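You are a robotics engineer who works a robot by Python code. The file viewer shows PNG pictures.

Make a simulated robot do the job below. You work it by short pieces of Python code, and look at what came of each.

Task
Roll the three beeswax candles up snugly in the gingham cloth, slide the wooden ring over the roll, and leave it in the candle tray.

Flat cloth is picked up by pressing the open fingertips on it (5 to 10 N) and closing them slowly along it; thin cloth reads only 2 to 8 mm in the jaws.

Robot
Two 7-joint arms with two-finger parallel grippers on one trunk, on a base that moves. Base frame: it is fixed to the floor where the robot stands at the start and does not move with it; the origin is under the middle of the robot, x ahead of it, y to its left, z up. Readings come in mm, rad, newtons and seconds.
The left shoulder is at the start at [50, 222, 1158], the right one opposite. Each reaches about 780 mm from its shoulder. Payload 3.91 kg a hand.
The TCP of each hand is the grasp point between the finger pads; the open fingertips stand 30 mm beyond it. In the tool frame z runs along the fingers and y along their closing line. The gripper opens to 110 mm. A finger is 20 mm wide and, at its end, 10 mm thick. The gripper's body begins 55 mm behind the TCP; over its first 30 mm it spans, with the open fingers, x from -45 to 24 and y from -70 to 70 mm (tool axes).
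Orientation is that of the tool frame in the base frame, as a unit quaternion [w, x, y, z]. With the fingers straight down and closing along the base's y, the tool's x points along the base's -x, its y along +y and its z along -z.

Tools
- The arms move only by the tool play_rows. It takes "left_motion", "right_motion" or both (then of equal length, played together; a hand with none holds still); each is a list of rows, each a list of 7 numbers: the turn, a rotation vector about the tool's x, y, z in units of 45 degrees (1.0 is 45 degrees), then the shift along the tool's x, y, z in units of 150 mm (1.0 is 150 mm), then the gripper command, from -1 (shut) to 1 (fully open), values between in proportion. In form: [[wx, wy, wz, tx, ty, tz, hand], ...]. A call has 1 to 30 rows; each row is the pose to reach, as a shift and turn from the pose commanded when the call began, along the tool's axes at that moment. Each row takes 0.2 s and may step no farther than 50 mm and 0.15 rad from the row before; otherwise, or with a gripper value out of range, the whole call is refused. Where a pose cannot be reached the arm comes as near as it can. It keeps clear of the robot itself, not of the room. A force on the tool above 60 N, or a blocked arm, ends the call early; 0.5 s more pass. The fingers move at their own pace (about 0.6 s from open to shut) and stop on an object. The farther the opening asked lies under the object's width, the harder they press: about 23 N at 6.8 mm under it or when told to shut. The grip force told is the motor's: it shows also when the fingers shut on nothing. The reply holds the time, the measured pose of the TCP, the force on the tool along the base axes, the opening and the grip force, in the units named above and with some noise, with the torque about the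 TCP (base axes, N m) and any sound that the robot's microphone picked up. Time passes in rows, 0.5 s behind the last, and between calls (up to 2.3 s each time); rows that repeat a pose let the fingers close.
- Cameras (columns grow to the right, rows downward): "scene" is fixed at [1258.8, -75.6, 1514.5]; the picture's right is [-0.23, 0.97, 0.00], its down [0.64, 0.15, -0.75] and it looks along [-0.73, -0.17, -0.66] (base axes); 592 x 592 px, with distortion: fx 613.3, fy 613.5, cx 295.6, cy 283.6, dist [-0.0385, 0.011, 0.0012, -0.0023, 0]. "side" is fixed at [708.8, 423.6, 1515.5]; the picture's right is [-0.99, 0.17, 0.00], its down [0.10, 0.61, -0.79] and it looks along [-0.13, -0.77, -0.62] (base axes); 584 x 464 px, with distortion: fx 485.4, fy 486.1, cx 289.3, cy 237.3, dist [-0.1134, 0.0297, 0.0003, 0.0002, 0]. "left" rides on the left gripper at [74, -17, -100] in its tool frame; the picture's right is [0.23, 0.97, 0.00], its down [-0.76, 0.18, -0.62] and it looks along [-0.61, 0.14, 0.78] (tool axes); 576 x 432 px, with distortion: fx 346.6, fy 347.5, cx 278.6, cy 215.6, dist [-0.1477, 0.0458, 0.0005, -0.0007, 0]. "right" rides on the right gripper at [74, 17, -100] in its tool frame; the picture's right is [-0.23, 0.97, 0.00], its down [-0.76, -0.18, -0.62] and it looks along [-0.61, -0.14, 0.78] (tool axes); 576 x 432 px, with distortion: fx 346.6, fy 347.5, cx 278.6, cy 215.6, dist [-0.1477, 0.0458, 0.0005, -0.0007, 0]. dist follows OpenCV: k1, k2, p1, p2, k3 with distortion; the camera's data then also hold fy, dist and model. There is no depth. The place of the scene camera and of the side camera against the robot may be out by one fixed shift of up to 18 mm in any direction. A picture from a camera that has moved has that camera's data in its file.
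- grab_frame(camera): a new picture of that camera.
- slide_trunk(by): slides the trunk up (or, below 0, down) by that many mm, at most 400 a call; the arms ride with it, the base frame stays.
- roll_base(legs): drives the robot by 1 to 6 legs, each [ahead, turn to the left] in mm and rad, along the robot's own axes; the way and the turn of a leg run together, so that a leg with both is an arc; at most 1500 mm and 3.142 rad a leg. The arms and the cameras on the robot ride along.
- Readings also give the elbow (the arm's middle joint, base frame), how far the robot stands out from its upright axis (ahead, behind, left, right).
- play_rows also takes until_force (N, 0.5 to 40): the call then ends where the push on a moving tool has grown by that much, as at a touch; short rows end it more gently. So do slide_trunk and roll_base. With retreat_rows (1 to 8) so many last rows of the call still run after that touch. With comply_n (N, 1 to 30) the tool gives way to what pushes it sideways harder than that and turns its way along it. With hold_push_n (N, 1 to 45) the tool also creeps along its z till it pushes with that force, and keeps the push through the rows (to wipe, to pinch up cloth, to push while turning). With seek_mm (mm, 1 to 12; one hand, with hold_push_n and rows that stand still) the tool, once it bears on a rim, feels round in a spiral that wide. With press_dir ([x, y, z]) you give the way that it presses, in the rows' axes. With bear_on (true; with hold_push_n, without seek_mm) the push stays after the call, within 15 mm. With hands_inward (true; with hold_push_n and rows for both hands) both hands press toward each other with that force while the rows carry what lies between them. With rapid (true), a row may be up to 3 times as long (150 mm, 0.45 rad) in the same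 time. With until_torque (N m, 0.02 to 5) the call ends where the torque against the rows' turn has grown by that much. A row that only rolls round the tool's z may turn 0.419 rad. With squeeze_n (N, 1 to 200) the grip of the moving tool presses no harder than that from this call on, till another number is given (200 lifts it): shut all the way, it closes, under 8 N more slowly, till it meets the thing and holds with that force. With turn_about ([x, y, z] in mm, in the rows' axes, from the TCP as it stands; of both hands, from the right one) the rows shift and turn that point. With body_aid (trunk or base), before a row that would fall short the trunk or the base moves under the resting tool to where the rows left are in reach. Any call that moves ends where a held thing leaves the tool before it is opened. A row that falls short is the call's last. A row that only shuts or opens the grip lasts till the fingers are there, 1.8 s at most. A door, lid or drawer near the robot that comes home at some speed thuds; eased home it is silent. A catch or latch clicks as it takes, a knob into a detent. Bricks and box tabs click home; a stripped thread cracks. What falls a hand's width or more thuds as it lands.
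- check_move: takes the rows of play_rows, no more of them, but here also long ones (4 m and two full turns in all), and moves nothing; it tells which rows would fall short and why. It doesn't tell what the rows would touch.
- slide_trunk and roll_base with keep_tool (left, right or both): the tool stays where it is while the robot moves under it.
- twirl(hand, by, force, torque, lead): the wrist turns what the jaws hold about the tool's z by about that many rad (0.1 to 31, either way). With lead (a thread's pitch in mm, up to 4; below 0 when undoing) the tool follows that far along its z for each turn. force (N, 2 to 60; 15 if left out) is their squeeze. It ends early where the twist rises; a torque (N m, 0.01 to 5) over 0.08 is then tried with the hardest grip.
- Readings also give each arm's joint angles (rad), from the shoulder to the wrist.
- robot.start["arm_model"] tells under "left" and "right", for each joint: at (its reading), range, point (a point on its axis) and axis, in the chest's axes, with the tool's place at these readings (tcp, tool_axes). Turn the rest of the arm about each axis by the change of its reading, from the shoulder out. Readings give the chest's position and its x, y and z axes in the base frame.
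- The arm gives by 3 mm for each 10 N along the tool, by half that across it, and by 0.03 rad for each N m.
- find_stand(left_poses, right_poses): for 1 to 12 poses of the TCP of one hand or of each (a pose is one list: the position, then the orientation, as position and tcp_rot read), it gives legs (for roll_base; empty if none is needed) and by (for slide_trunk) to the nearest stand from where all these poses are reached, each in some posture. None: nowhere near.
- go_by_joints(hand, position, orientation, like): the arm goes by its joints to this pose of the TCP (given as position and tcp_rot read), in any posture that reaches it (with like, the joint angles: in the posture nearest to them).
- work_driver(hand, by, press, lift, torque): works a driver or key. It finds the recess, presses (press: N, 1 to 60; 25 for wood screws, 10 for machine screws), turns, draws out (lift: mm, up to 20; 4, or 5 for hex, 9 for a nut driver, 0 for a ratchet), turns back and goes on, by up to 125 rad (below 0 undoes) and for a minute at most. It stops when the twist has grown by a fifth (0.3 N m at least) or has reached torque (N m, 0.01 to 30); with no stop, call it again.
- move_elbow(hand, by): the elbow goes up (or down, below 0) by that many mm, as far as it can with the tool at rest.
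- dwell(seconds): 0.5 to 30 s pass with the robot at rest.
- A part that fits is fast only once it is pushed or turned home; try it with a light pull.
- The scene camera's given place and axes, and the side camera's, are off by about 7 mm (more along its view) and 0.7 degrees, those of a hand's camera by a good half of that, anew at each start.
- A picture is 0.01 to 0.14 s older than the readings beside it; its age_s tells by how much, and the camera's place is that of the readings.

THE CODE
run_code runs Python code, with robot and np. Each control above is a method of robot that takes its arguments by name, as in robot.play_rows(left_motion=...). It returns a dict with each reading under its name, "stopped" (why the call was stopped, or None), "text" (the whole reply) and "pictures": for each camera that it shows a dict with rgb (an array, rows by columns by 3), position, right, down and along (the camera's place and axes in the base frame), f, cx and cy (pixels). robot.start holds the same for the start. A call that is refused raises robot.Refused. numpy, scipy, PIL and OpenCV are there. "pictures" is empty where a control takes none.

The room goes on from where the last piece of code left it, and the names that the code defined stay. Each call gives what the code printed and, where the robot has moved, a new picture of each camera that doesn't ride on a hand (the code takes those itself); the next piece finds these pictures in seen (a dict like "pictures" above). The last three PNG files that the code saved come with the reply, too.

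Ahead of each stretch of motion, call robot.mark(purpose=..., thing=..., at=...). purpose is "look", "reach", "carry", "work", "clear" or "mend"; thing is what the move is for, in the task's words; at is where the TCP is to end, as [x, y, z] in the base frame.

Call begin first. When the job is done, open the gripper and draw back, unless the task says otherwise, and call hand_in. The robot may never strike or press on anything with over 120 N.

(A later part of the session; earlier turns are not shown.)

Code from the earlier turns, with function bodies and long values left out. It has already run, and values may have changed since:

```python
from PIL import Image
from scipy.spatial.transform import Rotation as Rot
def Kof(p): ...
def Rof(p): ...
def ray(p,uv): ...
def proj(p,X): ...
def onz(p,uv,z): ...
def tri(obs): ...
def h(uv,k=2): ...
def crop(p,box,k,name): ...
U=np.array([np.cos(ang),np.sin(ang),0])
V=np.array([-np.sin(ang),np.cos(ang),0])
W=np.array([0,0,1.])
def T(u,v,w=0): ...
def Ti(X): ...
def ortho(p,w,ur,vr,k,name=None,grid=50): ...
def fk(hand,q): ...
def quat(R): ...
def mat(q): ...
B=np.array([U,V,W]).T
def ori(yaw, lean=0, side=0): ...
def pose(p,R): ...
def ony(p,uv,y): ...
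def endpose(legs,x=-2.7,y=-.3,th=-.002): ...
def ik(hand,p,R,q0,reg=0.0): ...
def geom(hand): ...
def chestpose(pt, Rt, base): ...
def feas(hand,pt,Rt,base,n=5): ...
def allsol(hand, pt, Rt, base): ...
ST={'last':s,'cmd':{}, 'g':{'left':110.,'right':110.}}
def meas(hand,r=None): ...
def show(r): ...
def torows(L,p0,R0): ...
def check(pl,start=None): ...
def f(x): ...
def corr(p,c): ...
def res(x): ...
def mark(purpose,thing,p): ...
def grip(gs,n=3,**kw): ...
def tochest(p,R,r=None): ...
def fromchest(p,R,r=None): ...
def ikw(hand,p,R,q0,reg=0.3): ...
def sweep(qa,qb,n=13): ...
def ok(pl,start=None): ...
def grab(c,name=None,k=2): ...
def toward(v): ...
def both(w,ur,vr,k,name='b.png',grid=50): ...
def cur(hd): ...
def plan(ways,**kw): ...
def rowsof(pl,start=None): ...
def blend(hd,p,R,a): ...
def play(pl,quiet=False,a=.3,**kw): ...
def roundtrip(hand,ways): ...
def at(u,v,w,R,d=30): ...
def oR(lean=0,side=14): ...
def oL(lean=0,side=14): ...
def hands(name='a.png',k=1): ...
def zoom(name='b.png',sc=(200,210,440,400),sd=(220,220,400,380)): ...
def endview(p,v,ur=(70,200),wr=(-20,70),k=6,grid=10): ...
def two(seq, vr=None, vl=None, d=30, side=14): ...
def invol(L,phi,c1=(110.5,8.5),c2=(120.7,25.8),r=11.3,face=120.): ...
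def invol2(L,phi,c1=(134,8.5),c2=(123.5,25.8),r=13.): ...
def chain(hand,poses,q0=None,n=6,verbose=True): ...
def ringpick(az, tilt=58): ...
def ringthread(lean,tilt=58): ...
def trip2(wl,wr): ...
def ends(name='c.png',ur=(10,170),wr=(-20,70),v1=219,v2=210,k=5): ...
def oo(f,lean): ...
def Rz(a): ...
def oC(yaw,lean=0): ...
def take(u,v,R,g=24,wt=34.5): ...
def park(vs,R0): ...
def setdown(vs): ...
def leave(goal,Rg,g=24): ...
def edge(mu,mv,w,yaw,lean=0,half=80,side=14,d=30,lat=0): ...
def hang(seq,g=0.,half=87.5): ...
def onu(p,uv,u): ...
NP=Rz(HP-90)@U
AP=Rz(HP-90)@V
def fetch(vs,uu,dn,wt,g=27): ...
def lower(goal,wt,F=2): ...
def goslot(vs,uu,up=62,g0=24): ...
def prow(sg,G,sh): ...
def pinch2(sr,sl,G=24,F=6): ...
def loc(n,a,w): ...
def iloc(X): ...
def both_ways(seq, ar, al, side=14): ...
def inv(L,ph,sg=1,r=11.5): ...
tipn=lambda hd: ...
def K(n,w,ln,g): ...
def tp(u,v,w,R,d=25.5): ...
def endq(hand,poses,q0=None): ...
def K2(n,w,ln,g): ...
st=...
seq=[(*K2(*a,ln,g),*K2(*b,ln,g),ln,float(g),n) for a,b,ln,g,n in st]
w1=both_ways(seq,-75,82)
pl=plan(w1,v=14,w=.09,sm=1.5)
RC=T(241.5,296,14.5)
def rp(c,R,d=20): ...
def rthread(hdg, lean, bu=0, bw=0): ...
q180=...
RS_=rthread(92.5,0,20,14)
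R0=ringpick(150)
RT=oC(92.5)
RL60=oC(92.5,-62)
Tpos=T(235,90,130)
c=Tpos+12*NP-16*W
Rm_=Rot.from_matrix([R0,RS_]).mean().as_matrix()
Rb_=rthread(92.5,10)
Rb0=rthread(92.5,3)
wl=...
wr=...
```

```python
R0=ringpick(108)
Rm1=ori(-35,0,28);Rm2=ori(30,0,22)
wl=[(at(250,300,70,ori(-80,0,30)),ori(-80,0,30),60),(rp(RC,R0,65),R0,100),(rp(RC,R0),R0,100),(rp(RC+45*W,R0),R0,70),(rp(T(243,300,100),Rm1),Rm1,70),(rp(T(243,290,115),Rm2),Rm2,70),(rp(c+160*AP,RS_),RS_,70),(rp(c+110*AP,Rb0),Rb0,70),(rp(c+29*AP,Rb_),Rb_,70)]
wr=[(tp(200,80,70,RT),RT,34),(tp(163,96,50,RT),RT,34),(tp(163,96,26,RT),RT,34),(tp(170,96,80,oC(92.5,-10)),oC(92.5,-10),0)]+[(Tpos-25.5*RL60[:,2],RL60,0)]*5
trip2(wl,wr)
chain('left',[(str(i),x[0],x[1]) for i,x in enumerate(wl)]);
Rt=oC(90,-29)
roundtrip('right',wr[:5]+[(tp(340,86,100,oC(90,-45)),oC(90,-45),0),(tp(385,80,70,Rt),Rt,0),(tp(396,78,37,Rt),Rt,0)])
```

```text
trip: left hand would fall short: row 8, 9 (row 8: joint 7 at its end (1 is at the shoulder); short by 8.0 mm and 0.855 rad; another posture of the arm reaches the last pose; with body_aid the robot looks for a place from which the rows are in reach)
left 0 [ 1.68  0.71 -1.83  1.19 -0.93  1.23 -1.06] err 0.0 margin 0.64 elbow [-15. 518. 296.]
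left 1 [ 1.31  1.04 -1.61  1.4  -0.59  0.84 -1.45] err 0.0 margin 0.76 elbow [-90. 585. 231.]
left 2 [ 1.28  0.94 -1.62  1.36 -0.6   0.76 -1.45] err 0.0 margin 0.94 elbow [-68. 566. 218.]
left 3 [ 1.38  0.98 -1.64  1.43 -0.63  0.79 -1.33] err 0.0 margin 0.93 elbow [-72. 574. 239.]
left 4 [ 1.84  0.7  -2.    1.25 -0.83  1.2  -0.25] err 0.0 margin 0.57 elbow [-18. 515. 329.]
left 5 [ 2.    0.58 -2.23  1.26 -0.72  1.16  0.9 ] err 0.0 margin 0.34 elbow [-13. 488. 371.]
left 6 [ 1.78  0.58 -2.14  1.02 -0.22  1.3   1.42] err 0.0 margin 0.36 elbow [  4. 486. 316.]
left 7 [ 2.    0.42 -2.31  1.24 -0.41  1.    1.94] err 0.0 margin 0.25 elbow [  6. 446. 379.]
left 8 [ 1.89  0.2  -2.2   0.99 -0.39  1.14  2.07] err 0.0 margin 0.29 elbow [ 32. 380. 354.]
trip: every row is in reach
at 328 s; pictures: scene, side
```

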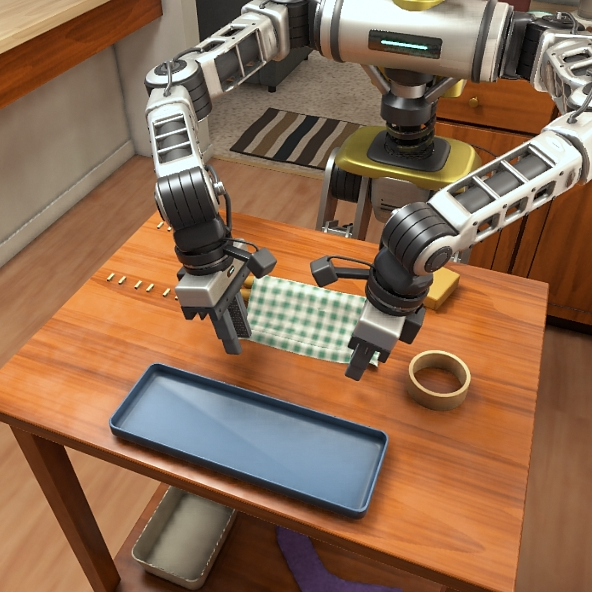

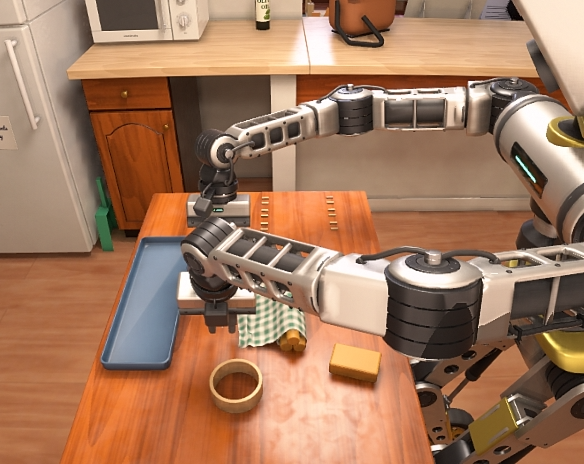

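```python
_torows=torows
def torows(*a,**k):
    rows=_torows(*a,**k);prev=np.zeros(3)
    for r_ in rows:
        v_=np.array(r_[:3])*np.pi/4;n_=np.linalg.norm(v_)
        if n_>1:
            alt=v_*(1-2*np.pi/n_)
            if np.linalg.norm(alt-prev)<np.linalg.norm(v_-prev): v_=alt
        prev=v_;r_[:3]=[float(x) for x in v_*4/np.pi]
    return rows
trip2(wl,wr)
```

```text
trip: every row is in reach
at 328 s; pictures: scene, side
```

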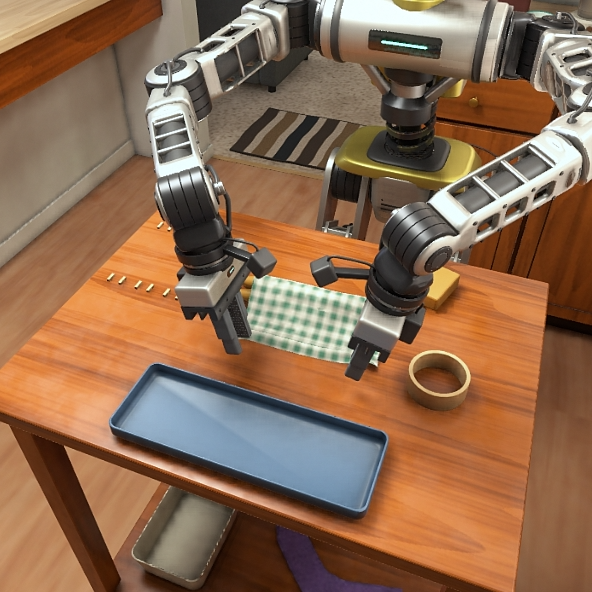

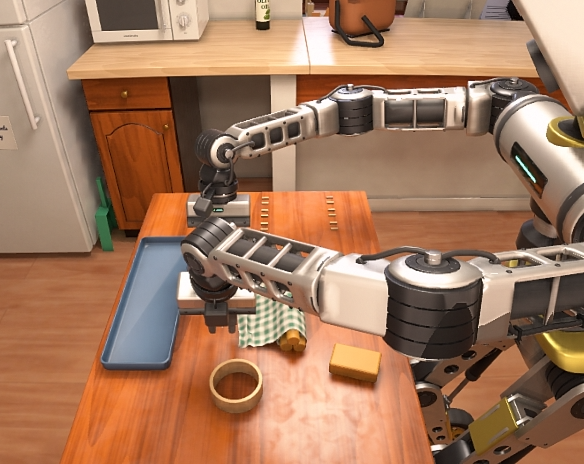

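```python
p,R=cur('right');q,Rl=cur('left')
Rl1=ori(-82,0,26);Rl2=ori(-76,-8,45)
wl=[(at(268,215,55,Rl),Rl,30),(at(250,300,68,Rl1),Rl1,70),(at(232,335,62,Rl2),Rl2,100),(rp(RC,R0,85),R0,104)]
Rr1=ori(92.5,0,-7)
wr=[(at(275,42,50,R),R,24),(at(225,62,66,Rr1),Rr1,34),(at(170,92,60,RT),RT,34),(at(163,96,47,RT),RT,34)]
mark('reach','the roll and the wooden ring',wr[-1][0])
pl=plan({'left':wl,'right':wr})
if ok(pl): play(pl)
pa=grab('right');pb=grab('left')
Image.fromarray(np.hstack([pa['rgb'],pb['rgb']])).resize((1612,605),Image.BICUBIC).save('a.png')
Image.fromarray(np.hstack([ortho(pa,36,(110,270),(60,190),4,None,10),ortho(pb,26.5,(165,325),(230,360),4,None,10)])).save('b.png')
ends('c.png',ur=(110,270),wr=(-15,75),v1=223,v2=213,k=4)
```

```text
11 rows: every row is in reach
t 330.6 stopped: None
left uvw [219.54 364.21  58.7 ] tip [227.38 339.97  42.87] z [ 0.26 -0.81 -0.53] x [ 0.16 -0.5   0.85] F [ 0.5  -0.63 -0.2 ] Tq [ 0.03 -0.04  0.  ] w 103.4 gf 0.1 q [1.37, 1.087, -1.637, 1.419, -0.571, 0.883, -1.445]
right uvw [163.7   94.41  76.8 ] tip [163.52  94.48  46.8 ] z [-0.01  0.   -1.  ] x [-0.04  1.    0.  ] F [ 0.05 -1.61  0.1 ] Tq [ 0.01 -0.02  0.01] w 33.8 gf 0.2 q [1.553, 0.269, -1.55, 1.464, -1.583, 1.587, -0.415]
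{"left joints allow a turn about the tool's z of": [1.745, -4.887], "right joints allow a turn about the tool's z of": [3.491, -2.443], 'chest position': [148.9, -111.0, 1151.3], 'stops so far': '2, the hardest at 77 N'}
at 331 s; pictures: scene, side, a.png, b.png, c.png
```

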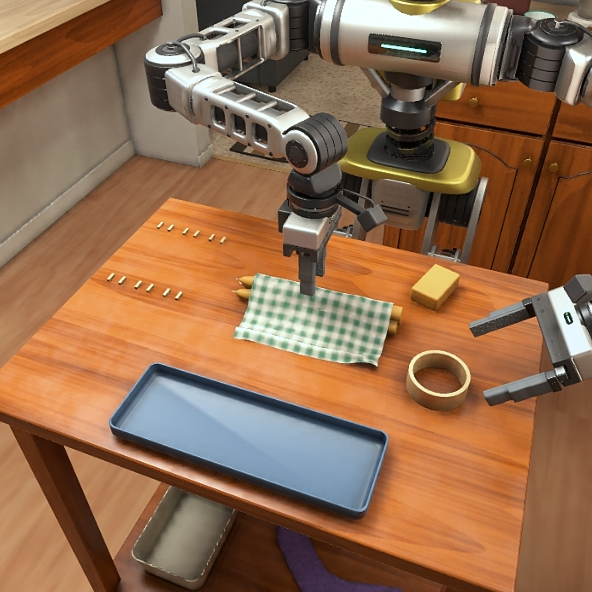

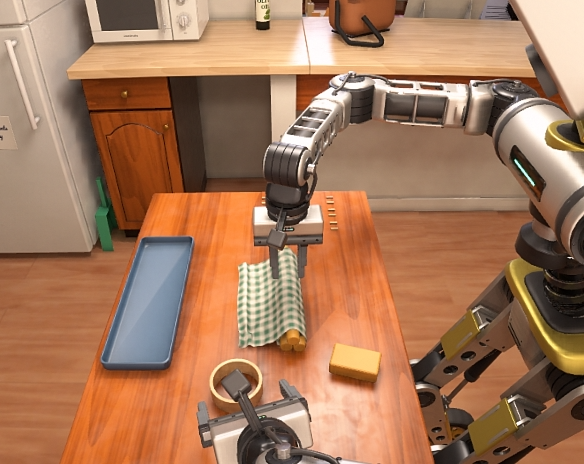

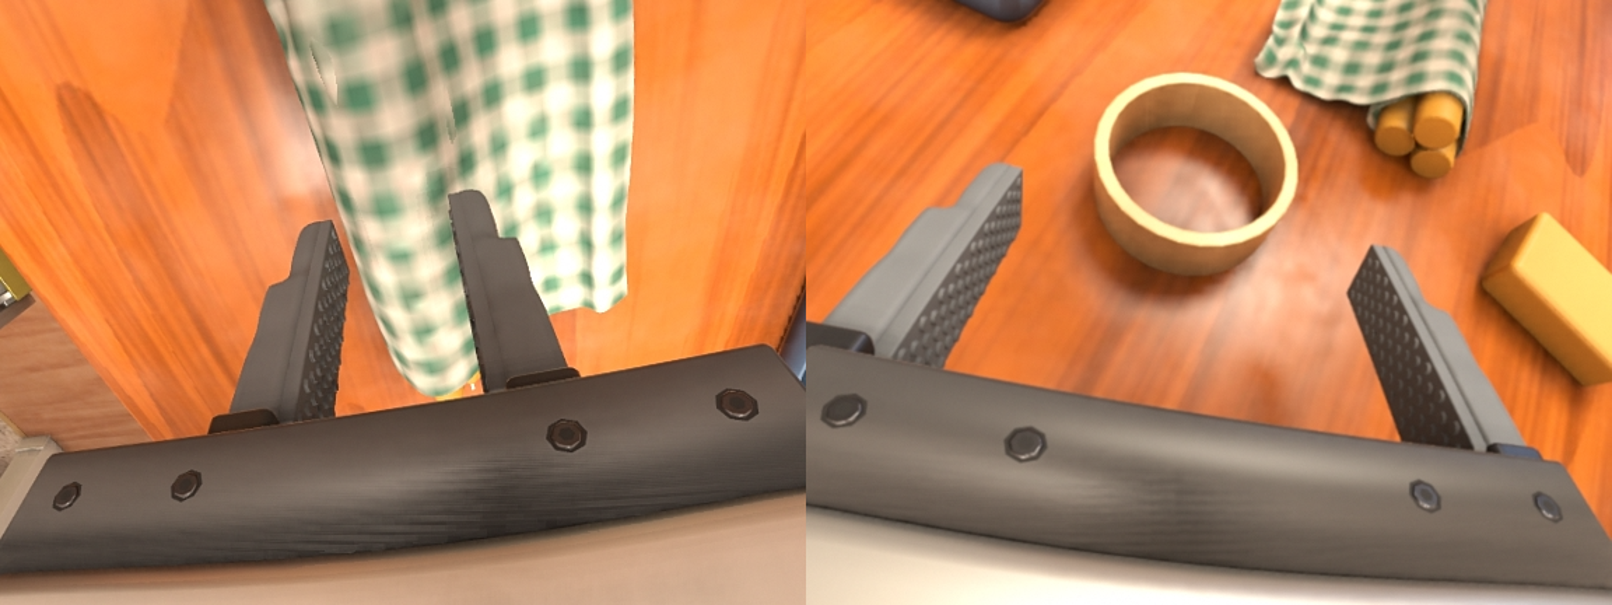

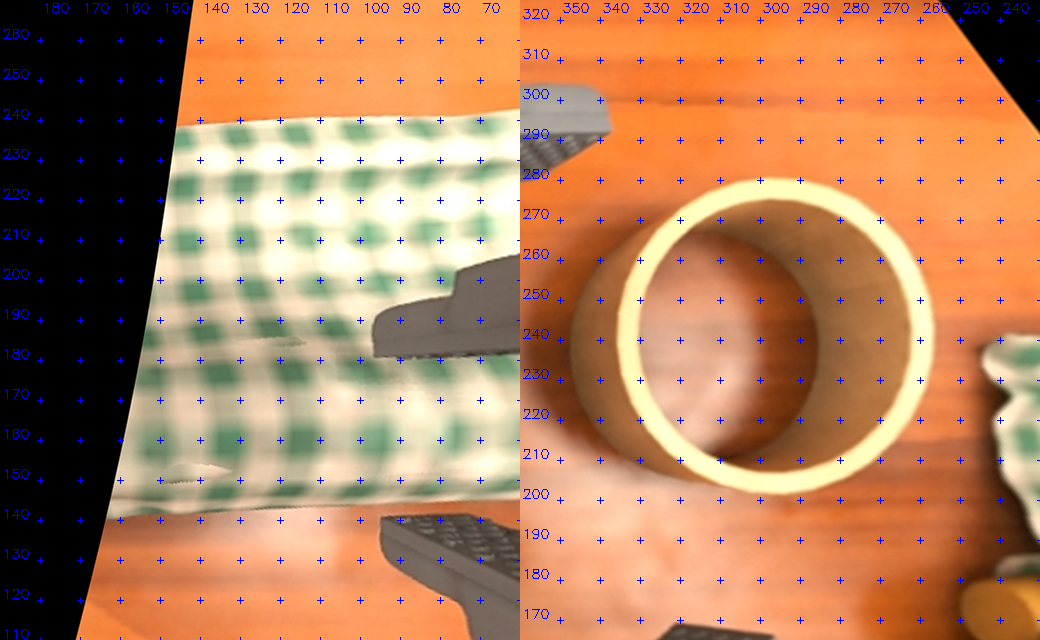

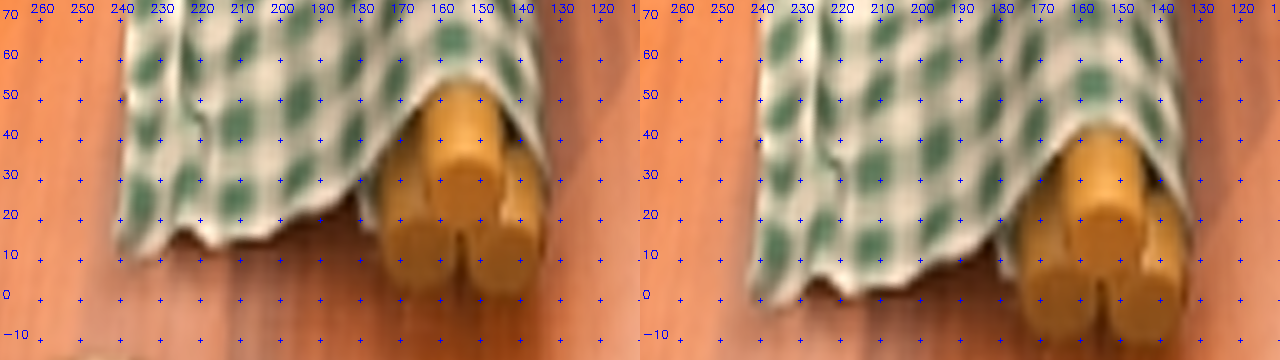

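```python
RC=T(241,296,14.5)
pl=plan({'right':[(at(162.3,96,27,RT),RT,32,4)],'left':[(rp(RC,R0),R0,100,4)]},sm=1.5)
if ok(pl):
    play(pl,quiet=True)
    r=robot.play_rows(right_motion=[[0,0,0,0,0,0,32/55-1]]*6,hold_push_n=3)
    ST['last']={**ST['last'],**r};p,Rm=meas('right');ST['C']['right']=(p-1*W,RT);show(r)
pa=grab('right');pb=grab('left')
Image.fromarray(np.hstack([pa['rgb'],pb['rgb']])).resize((1612,605),Image.BICUBIC).save('a.png')
ends('c.png',ur=(110,270),wr=(-15,75),v1=223,v2=213,k=4);zoom('b.png',sc=(220,220,440,380),sd=(230,250,350,370))
```

```text
6 rows: every row is in reach
t 333.8 stopped: None
left uvw [236.4  313.39  23.5 ] tip [244.21 289.15   7.64] z [ 0.26 -0.81 -0.53] x [ 0.16 -0.5   0.85] F [0.74 0.42 0.5 ] Tq [-0.04  0.04 -0.01] w 100.2 gf 0.0 q [1.3, 0.941, -1.637, 1.37, -0.588, 0.768, -1.445]
right uvw [163.76  96.65  49.6 ] tip [163.58  96.72  19.6 ] z [-0.01  0.   -1.  ] x [-0.04  1.    0.  ] F [0.58 0.19 0.7 ] Tq [-0.02 -0.    0.02] w 32.4 gf 0.0 q [1.51, 0.265, -1.58, 1.459, -1.621, 1.539, -0.422]
{"right joints allow a turn about the tool's z of": [3.316, -2.443], 'chest position': [149.0, -111.0, 1151.3], 'stops so far': '2, the hardest at 77 N'}
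at 334 s; pictures: scene, side, a.png, c.png, b.png
```

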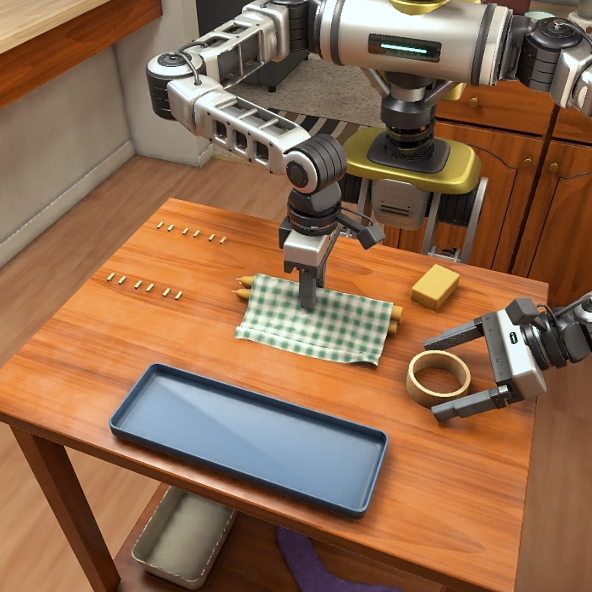

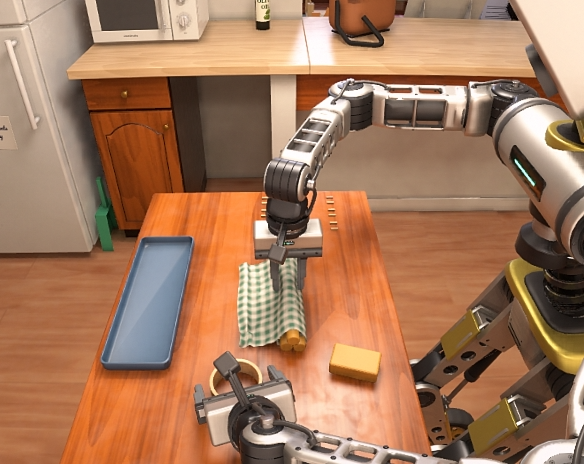

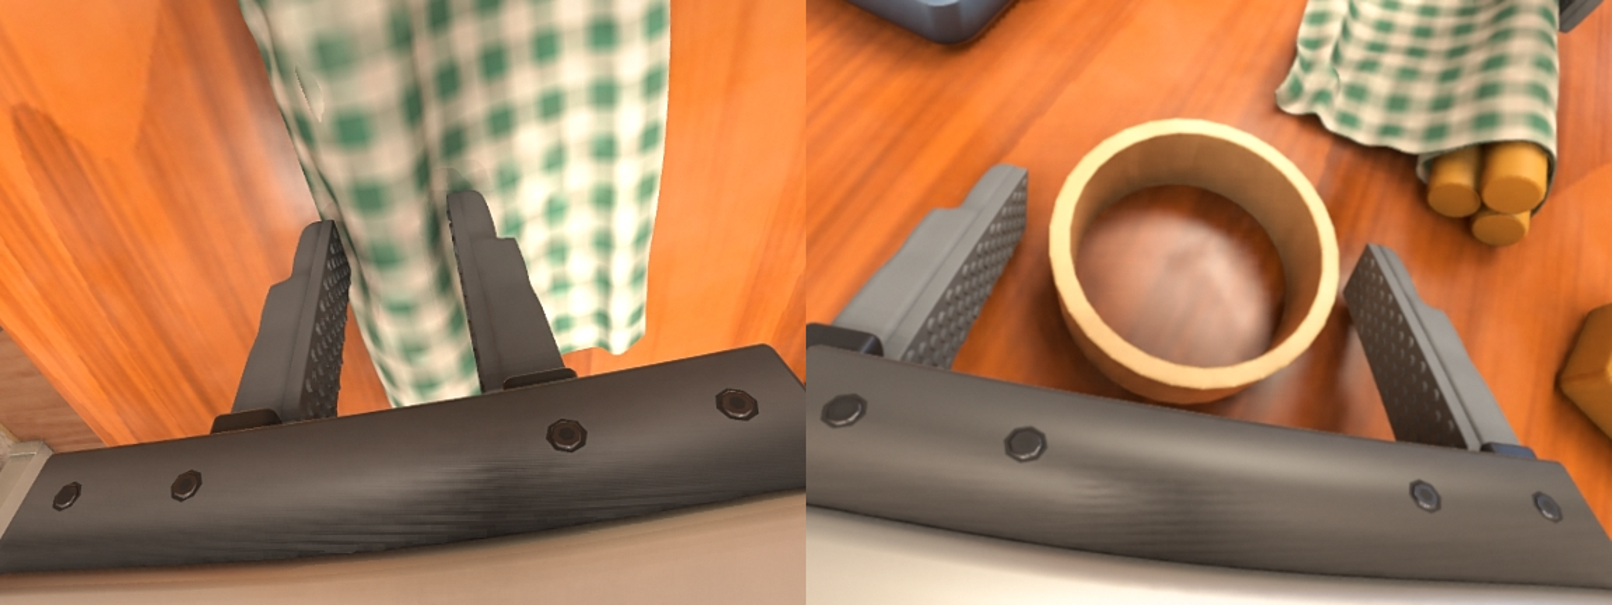

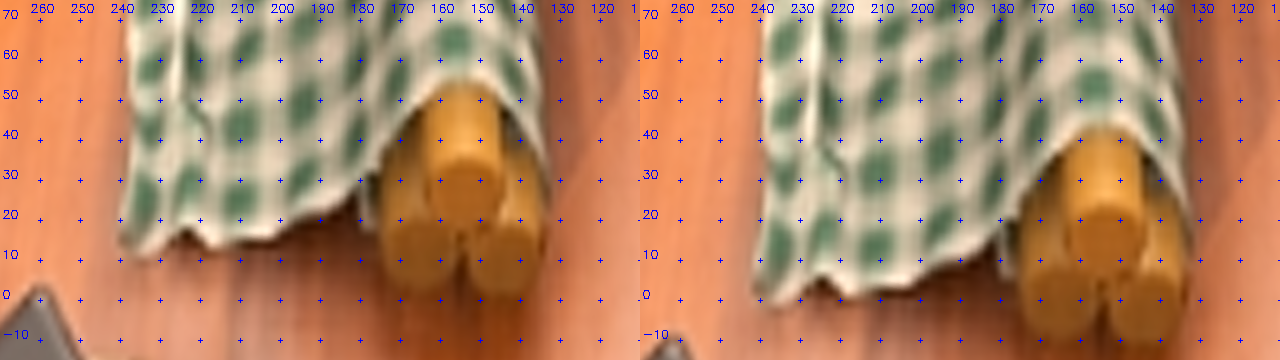

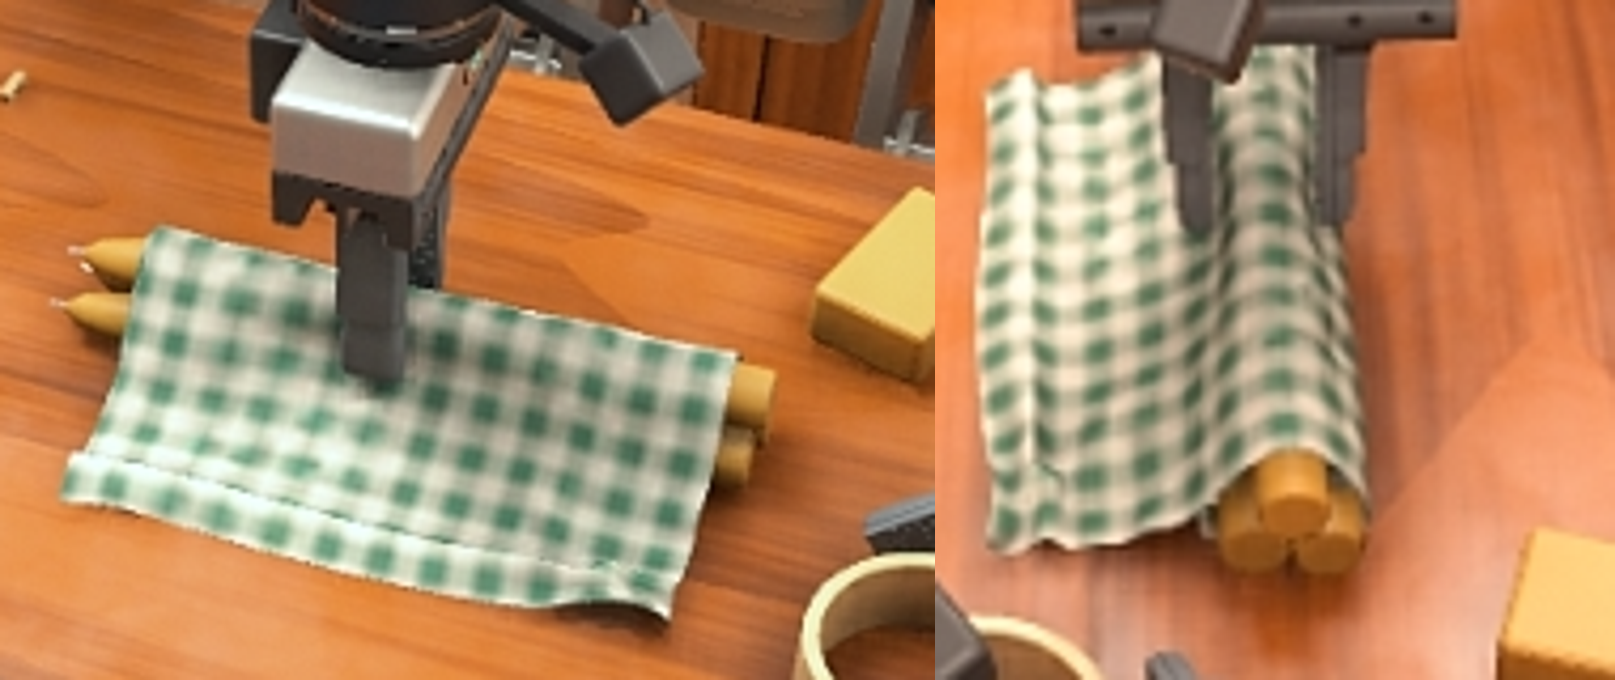

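```python
p,Rm=meas('right');d=Rm.T@(0.9*W-0.9*NP)
rr=[[0,0,0,*[float(a) for a in d/150*min((i+1)/2,1)],g/55-1] for i,g in enumerate([28,24,18,10,0,0])]
rl=[[0,0,0,0,0,0,g/55-1] for g in [92,84,76,68,55,55]]
r=robot.play_rows(right_motion=rr,left_motion=rl,squeeze_n=16)
ST['last']={**ST['last'],**r};ST['g'].update(right=0.,left=55.);ST['C']['right']=(meas('right')[0]-.5*W,RT);show(r)
pa=grab('right');pb=grab('left')
Image.fromarray(np.hstack([pa['rgb'],pb['rgb']])).resize((1612,605),Image.BICUBIC).save('a.png')
ends('c.png',ur=(110,270),wr=(-15,75),v1=223,v2=213,k=4);zoom('b.png',sc=(220,220,440,380),sd=(230,250,350,370))
```

```text
t 335.8 stopped: None
left uvw [236.4  313.39  23.5 ] tip [244.21 289.15   7.64] z [ 0.26 -0.81 -0.53] x [ 0.16 -0.5   0.85] F [ 0.01 -0.71  0.2 ] Tq [-0.03 -0.01 -0.02] w 76.7 gf 13.5 q [1.299, 0.941, -1.637, 1.37, -0.588, 0.768, -1.445]
right uvw [161.26  95.15  51.2 ] tip [161.08  95.22  21.2 ] z [-0.01  0.   -1.  ] x [-0.04  1.    0.  ] F [ 0.99  0.15 -0.2 ] Tq [ 0.02 -0.03 -0.02] w 22.7 gf 14.8 q [1.511, 0.267, -1.578, 1.464, -1.62, 1.543, -0.419]
{"left joints allow a turn about the tool's z of": [1.745, -5.061], "right joints allow a turn about the tool's z of": [3.316, -2.443], 'chest position': [148.9, -111.0, 1151.3], 'stops so far': '2, the hardest at 77 N'}
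at 336 s; pictures: scene, side, a.png, c.png, b.png
```

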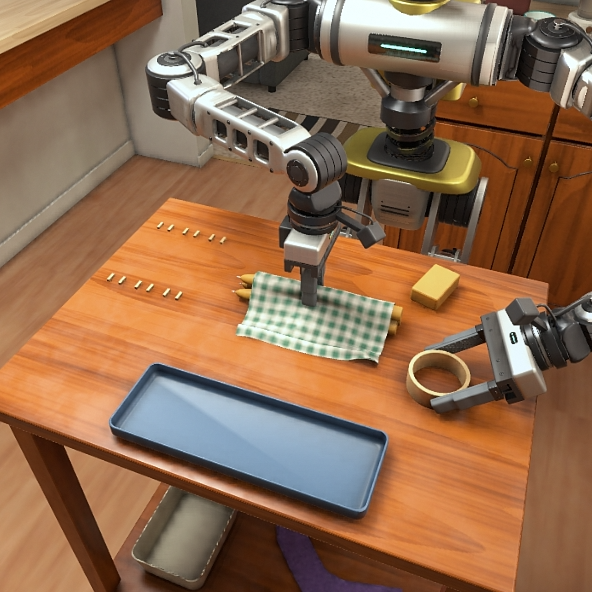

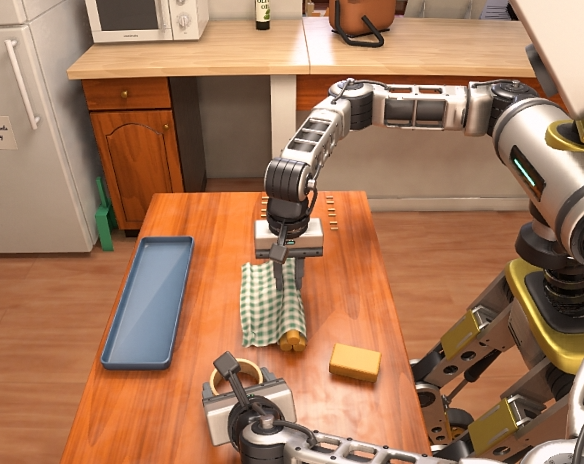

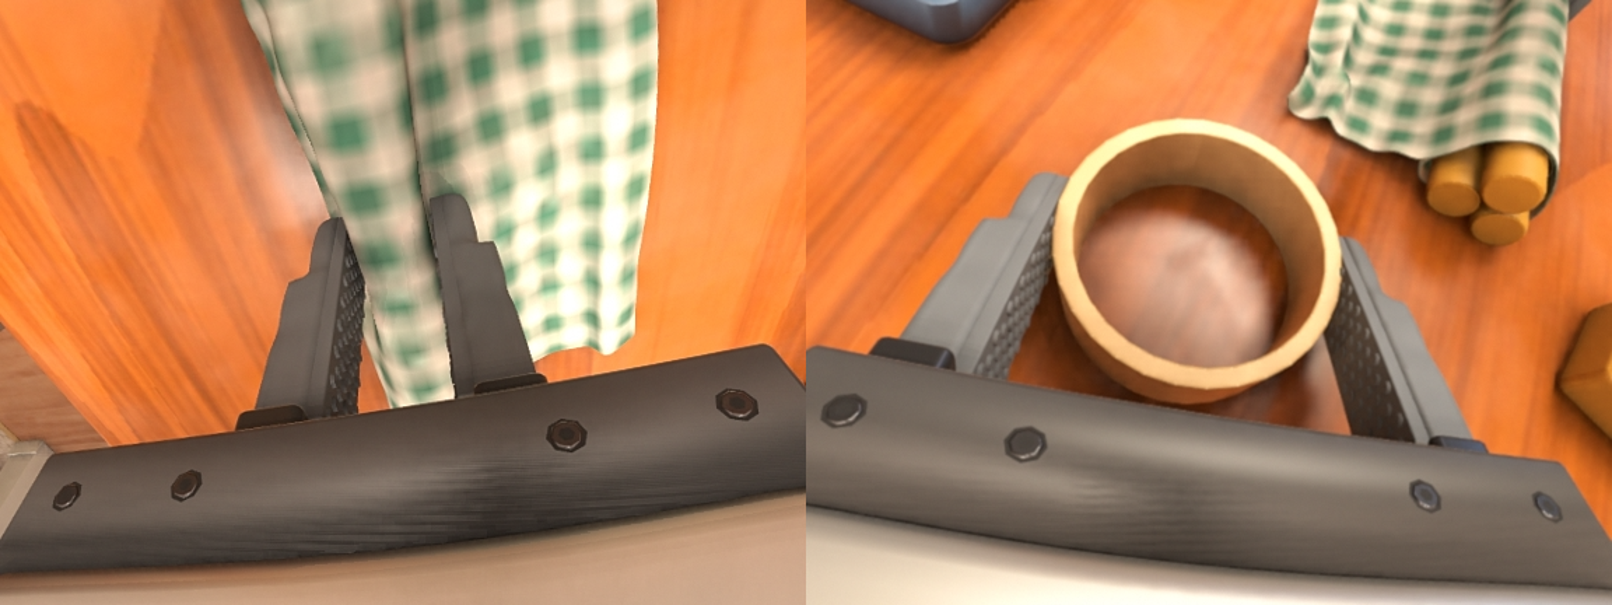

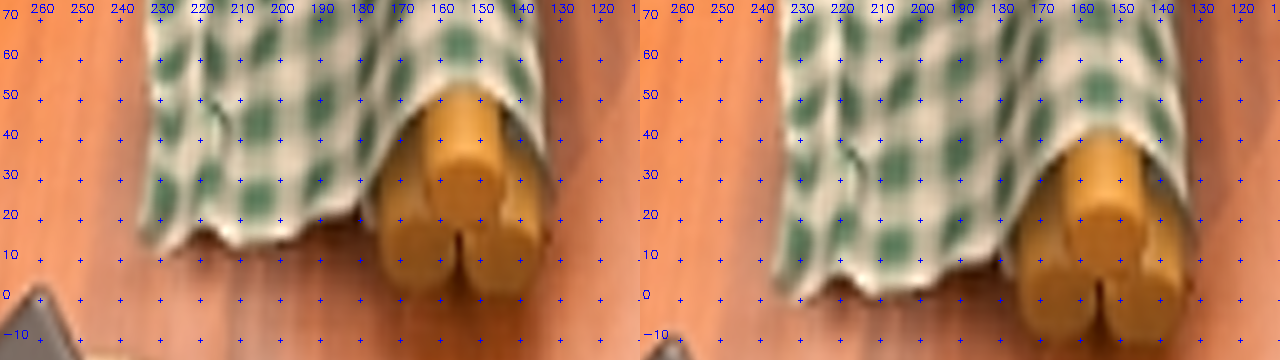

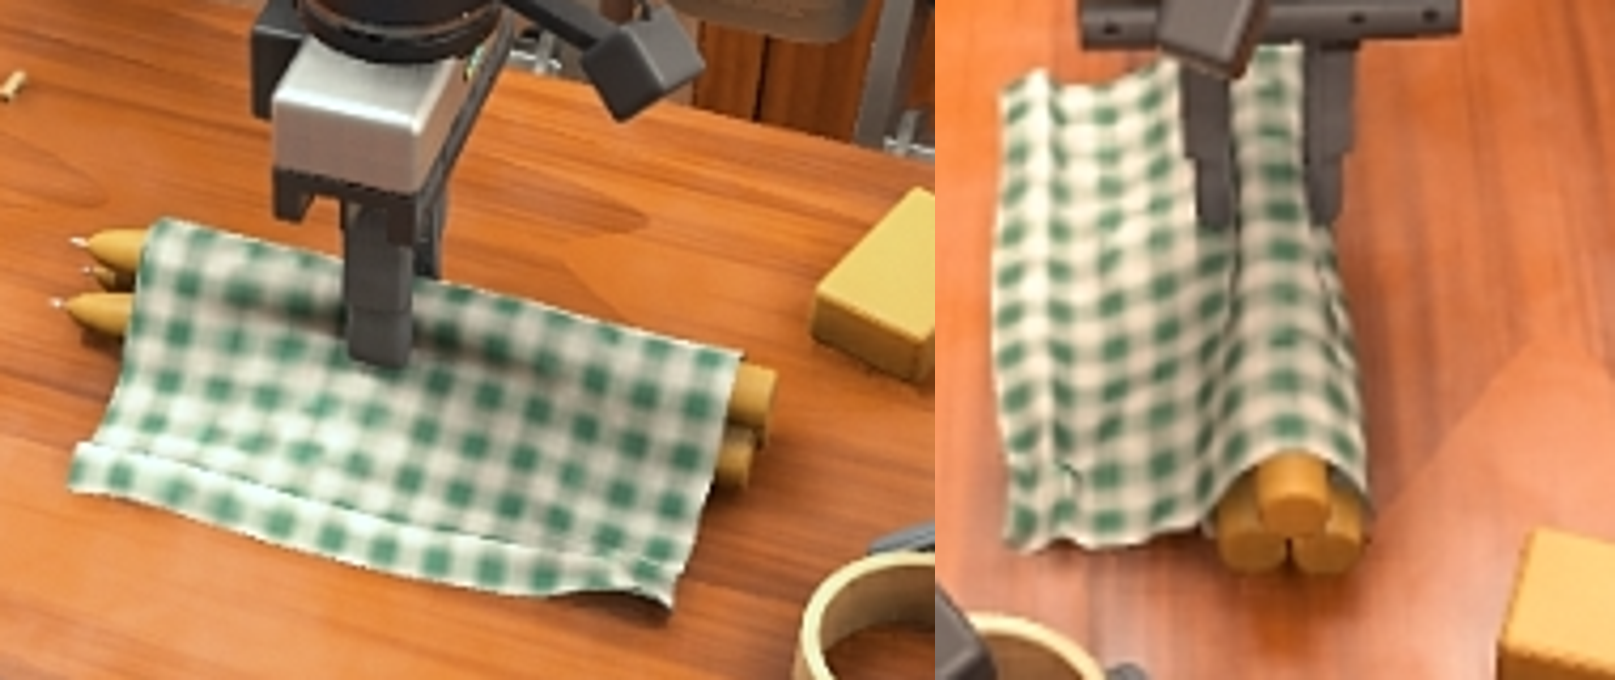

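```python
p,R=cur('right');q,Rl=cur('left')
mark('carry','the roll, up to meet the ring',T(235,90,150))
pl=plan({'right':[(p+8*W+1*NP,R,0.,3),(p+22*W+5*NP,oC(92.5,-3),0.,3)],'left':[(q+8*W,Rl,55.),(q+22*W,Rl,55.)]},hold=2)
if ok(pl): r=play(pl);print(r['right_mean force'],r['left_mean force'])
pa=grab('right');pb=grab('left')
Image.fromarray(np.hstack([pa['rgb'],pb['rgb']])).resize((1612,605),Image.BICUBIC).save('a.png')
ends('c.png',ur=(110,270),wr=(-5,95),v1=223,v2=213,k=4);zoom('b.png',sc=(220,220,440,380),sd=(230,250,350,370))
```

```text
10 rows: every row is in reach
t 338.0 stopped: None
left uvw [237.97 312.42  47.7 ] tip [245.77 288.18  31.84] z [ 0.26 -0.81 -0.53] x [ 0.16 -0.5   0.85] F [-0.31  0.05 -0.9 ] Tq [-0.01  0.02 -0.01] w 76.7 gf 13.7 q [1.349, 0.963, -1.639, 1.405, -0.611, 0.782, -1.384]
right uvw [168.27  95.63  70.8 ] tip [169.79  95.69  40.84] z [ 0.05  0.   -1.  ] x [-0.05  1.   -0.  ] F [-0.65  0.3  -2.2 ] Tq [0. 0. 0.] w 22.7 gf 14.5 q [1.552, 0.274, -1.564, 1.494, -1.635, 1.55, -0.396]
{"left joints allow a turn about the tool's z of": [1.745, -4.887], "right joints allow a turn about the tool's z of": [3.316, -2.618], 'chest position': [149.1, -111.0, 1151.3], 'stops so far': '2, the hardest at 77 N'}
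[0.34, -0.14, -2.22] [0.27, 0.0, 0.17]
at 340 s; pictures: scene, side, a.png, c.png, b.png
```

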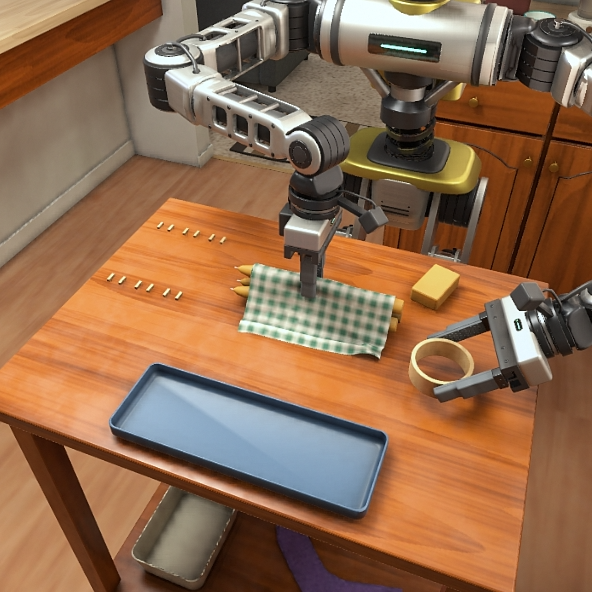

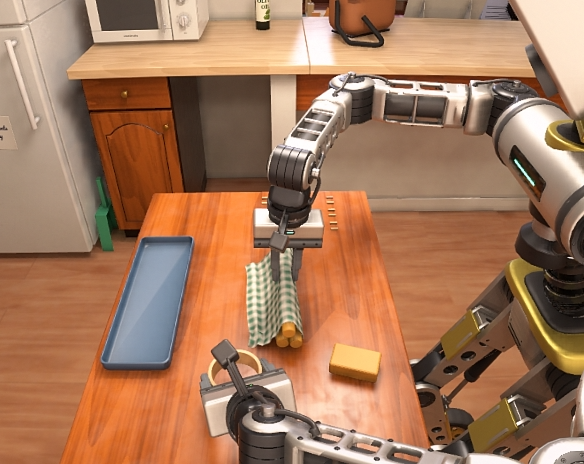

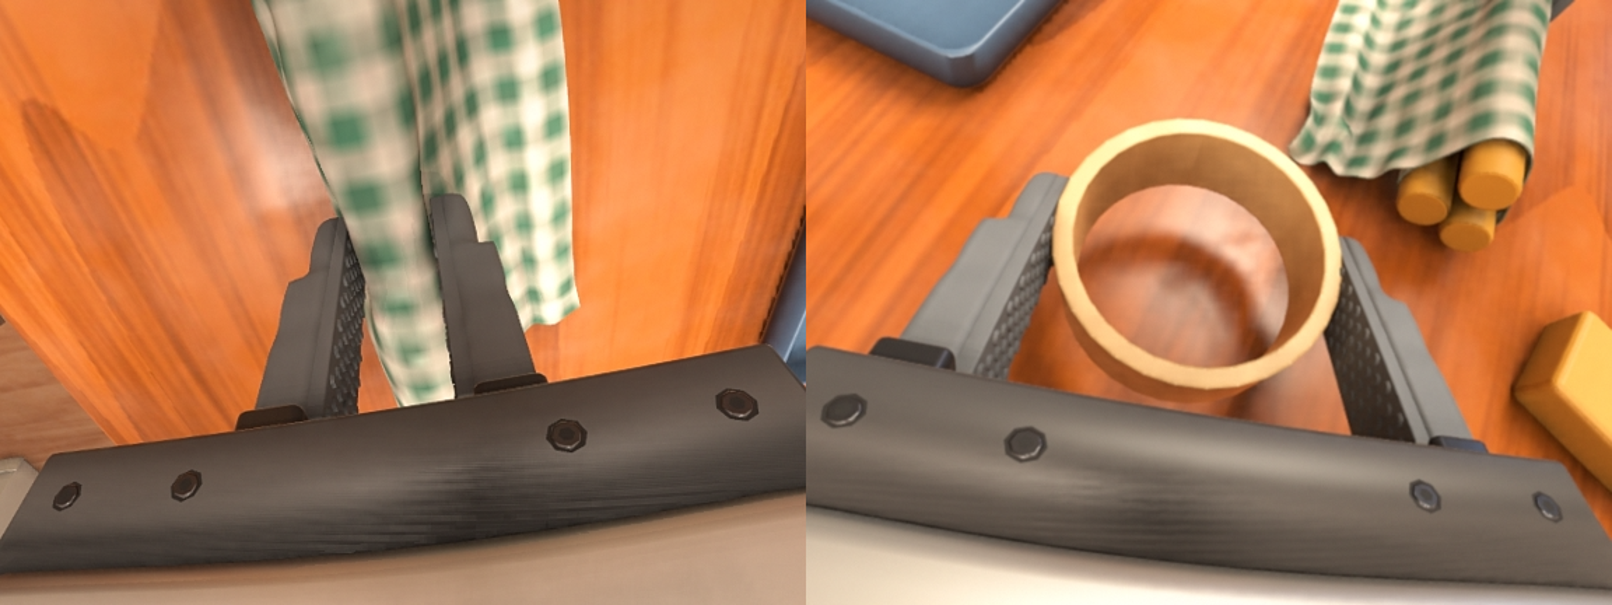

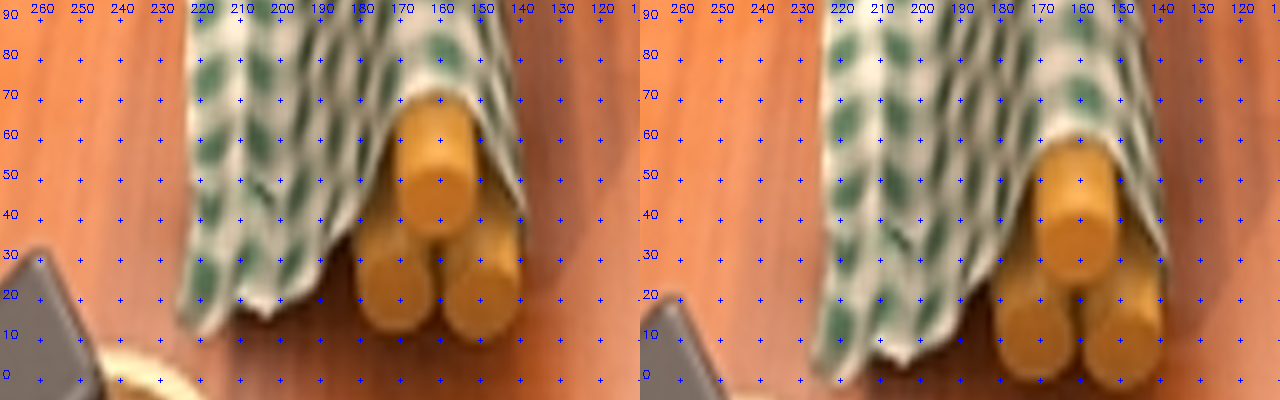

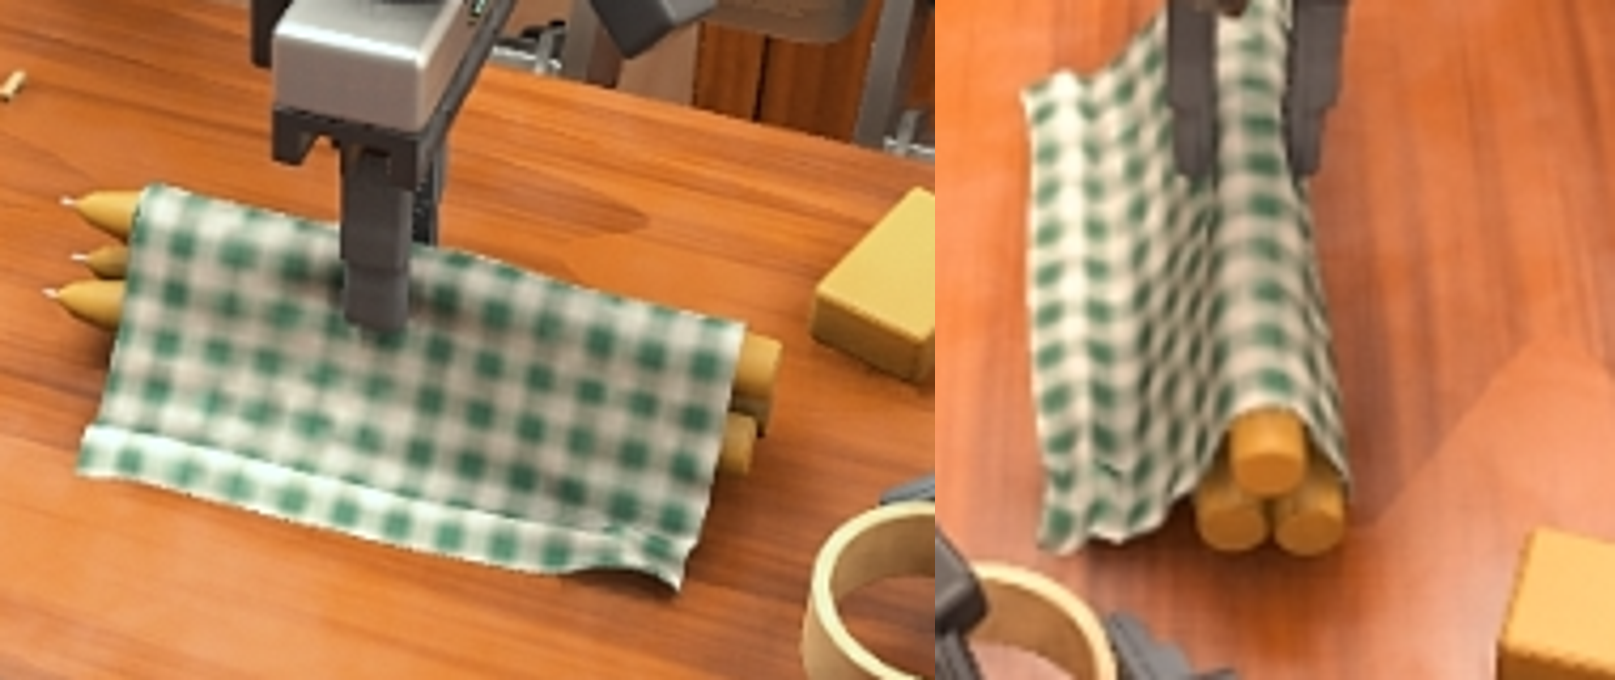

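```python
p,R=cur('right');q,Rl=cur('left')
Tpos=T(235,90,122);c=Tpos+12*NP-18*W;Rb0=rthread(92.5,0)
def tpv(X,R,d=24.8): return X-d*R[:,2]
Rs=[oC(92.5,-12),oC(92.5,-28),oC(92.5,-46),oC(92.5,-62)]
wr=[(tpv(T(182,95,72),Rs[0]),Rs[0],0.),(tpv(T(203,93,98),Rs[1]),Rs[1],0.),(tpv(T(222,91,114),Rs[2]),Rs[2],0.),(tpv(Tpos,Rs[3]),Rs[3],0.)]
Rm0=ori(-60,-8,42)
wl=[(rp(T(242,300,72),Rm0),Rm0,55.),(rp(T(243,300,98),ori(-20,0,26)),ori(-20,0,26),55.),(rp(T(243,292,108),ori(35,0,24)),ori(35,0,24),55.),(rp(c+188*AP,Rb0),Rb0,55.)]
pl=plan({'left':wl,'right':wr},w=.135)
if ok(pl): r=play(pl)
pb=grab('left','a.png')
ends('c.png',ur=(180,310),wr=(30,160),v1=218,v2=208,k=5);zoom('b.png',sc=(200,200,460,400),sd=(180,240,330,390))
```

```text
26 rows: every row is in reach
t 347.5 stopped: None
left uvw [238.71 289.26 119.7 ] tip [239.31 273.27  94.32] z [ 0.02 -0.53 -0.85] x [-0.04  0.85 -0.53] F [-1.23  0.11  0.5 ] Tq [ 0.04 -0.01  0.  ] w 76.7 gf 13.5 q [1.955, 0.66, -2.192, 1.306, -0.616, 1.065, 1.897]
right uvw [212.66  89.94 134.  ] tip [239.12  91.14 119.91] z [ 0.88  0.04 -0.47] x [-0.04  1.    0.  ] F [ 0.44 -0.24 -2.8 ] Tq [-0.02  0.08 -0.02] w 22.7 gf 14.6 q [1.641, 0.384, -1.798, 1.979, -2.684, 1.449, 0.171]
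{"left joints allow a turn about the tool's z of": [5.061, -1.222], "right joints allow a turn about the tool's z of": [3.142, -3.84], 'chest position': [149.4, -110.4, 1152.0], 'stops so far': '2, the hardest at 77 N'}
at 349 s; pictures: scene, side, a.png, c.png, b.png
```

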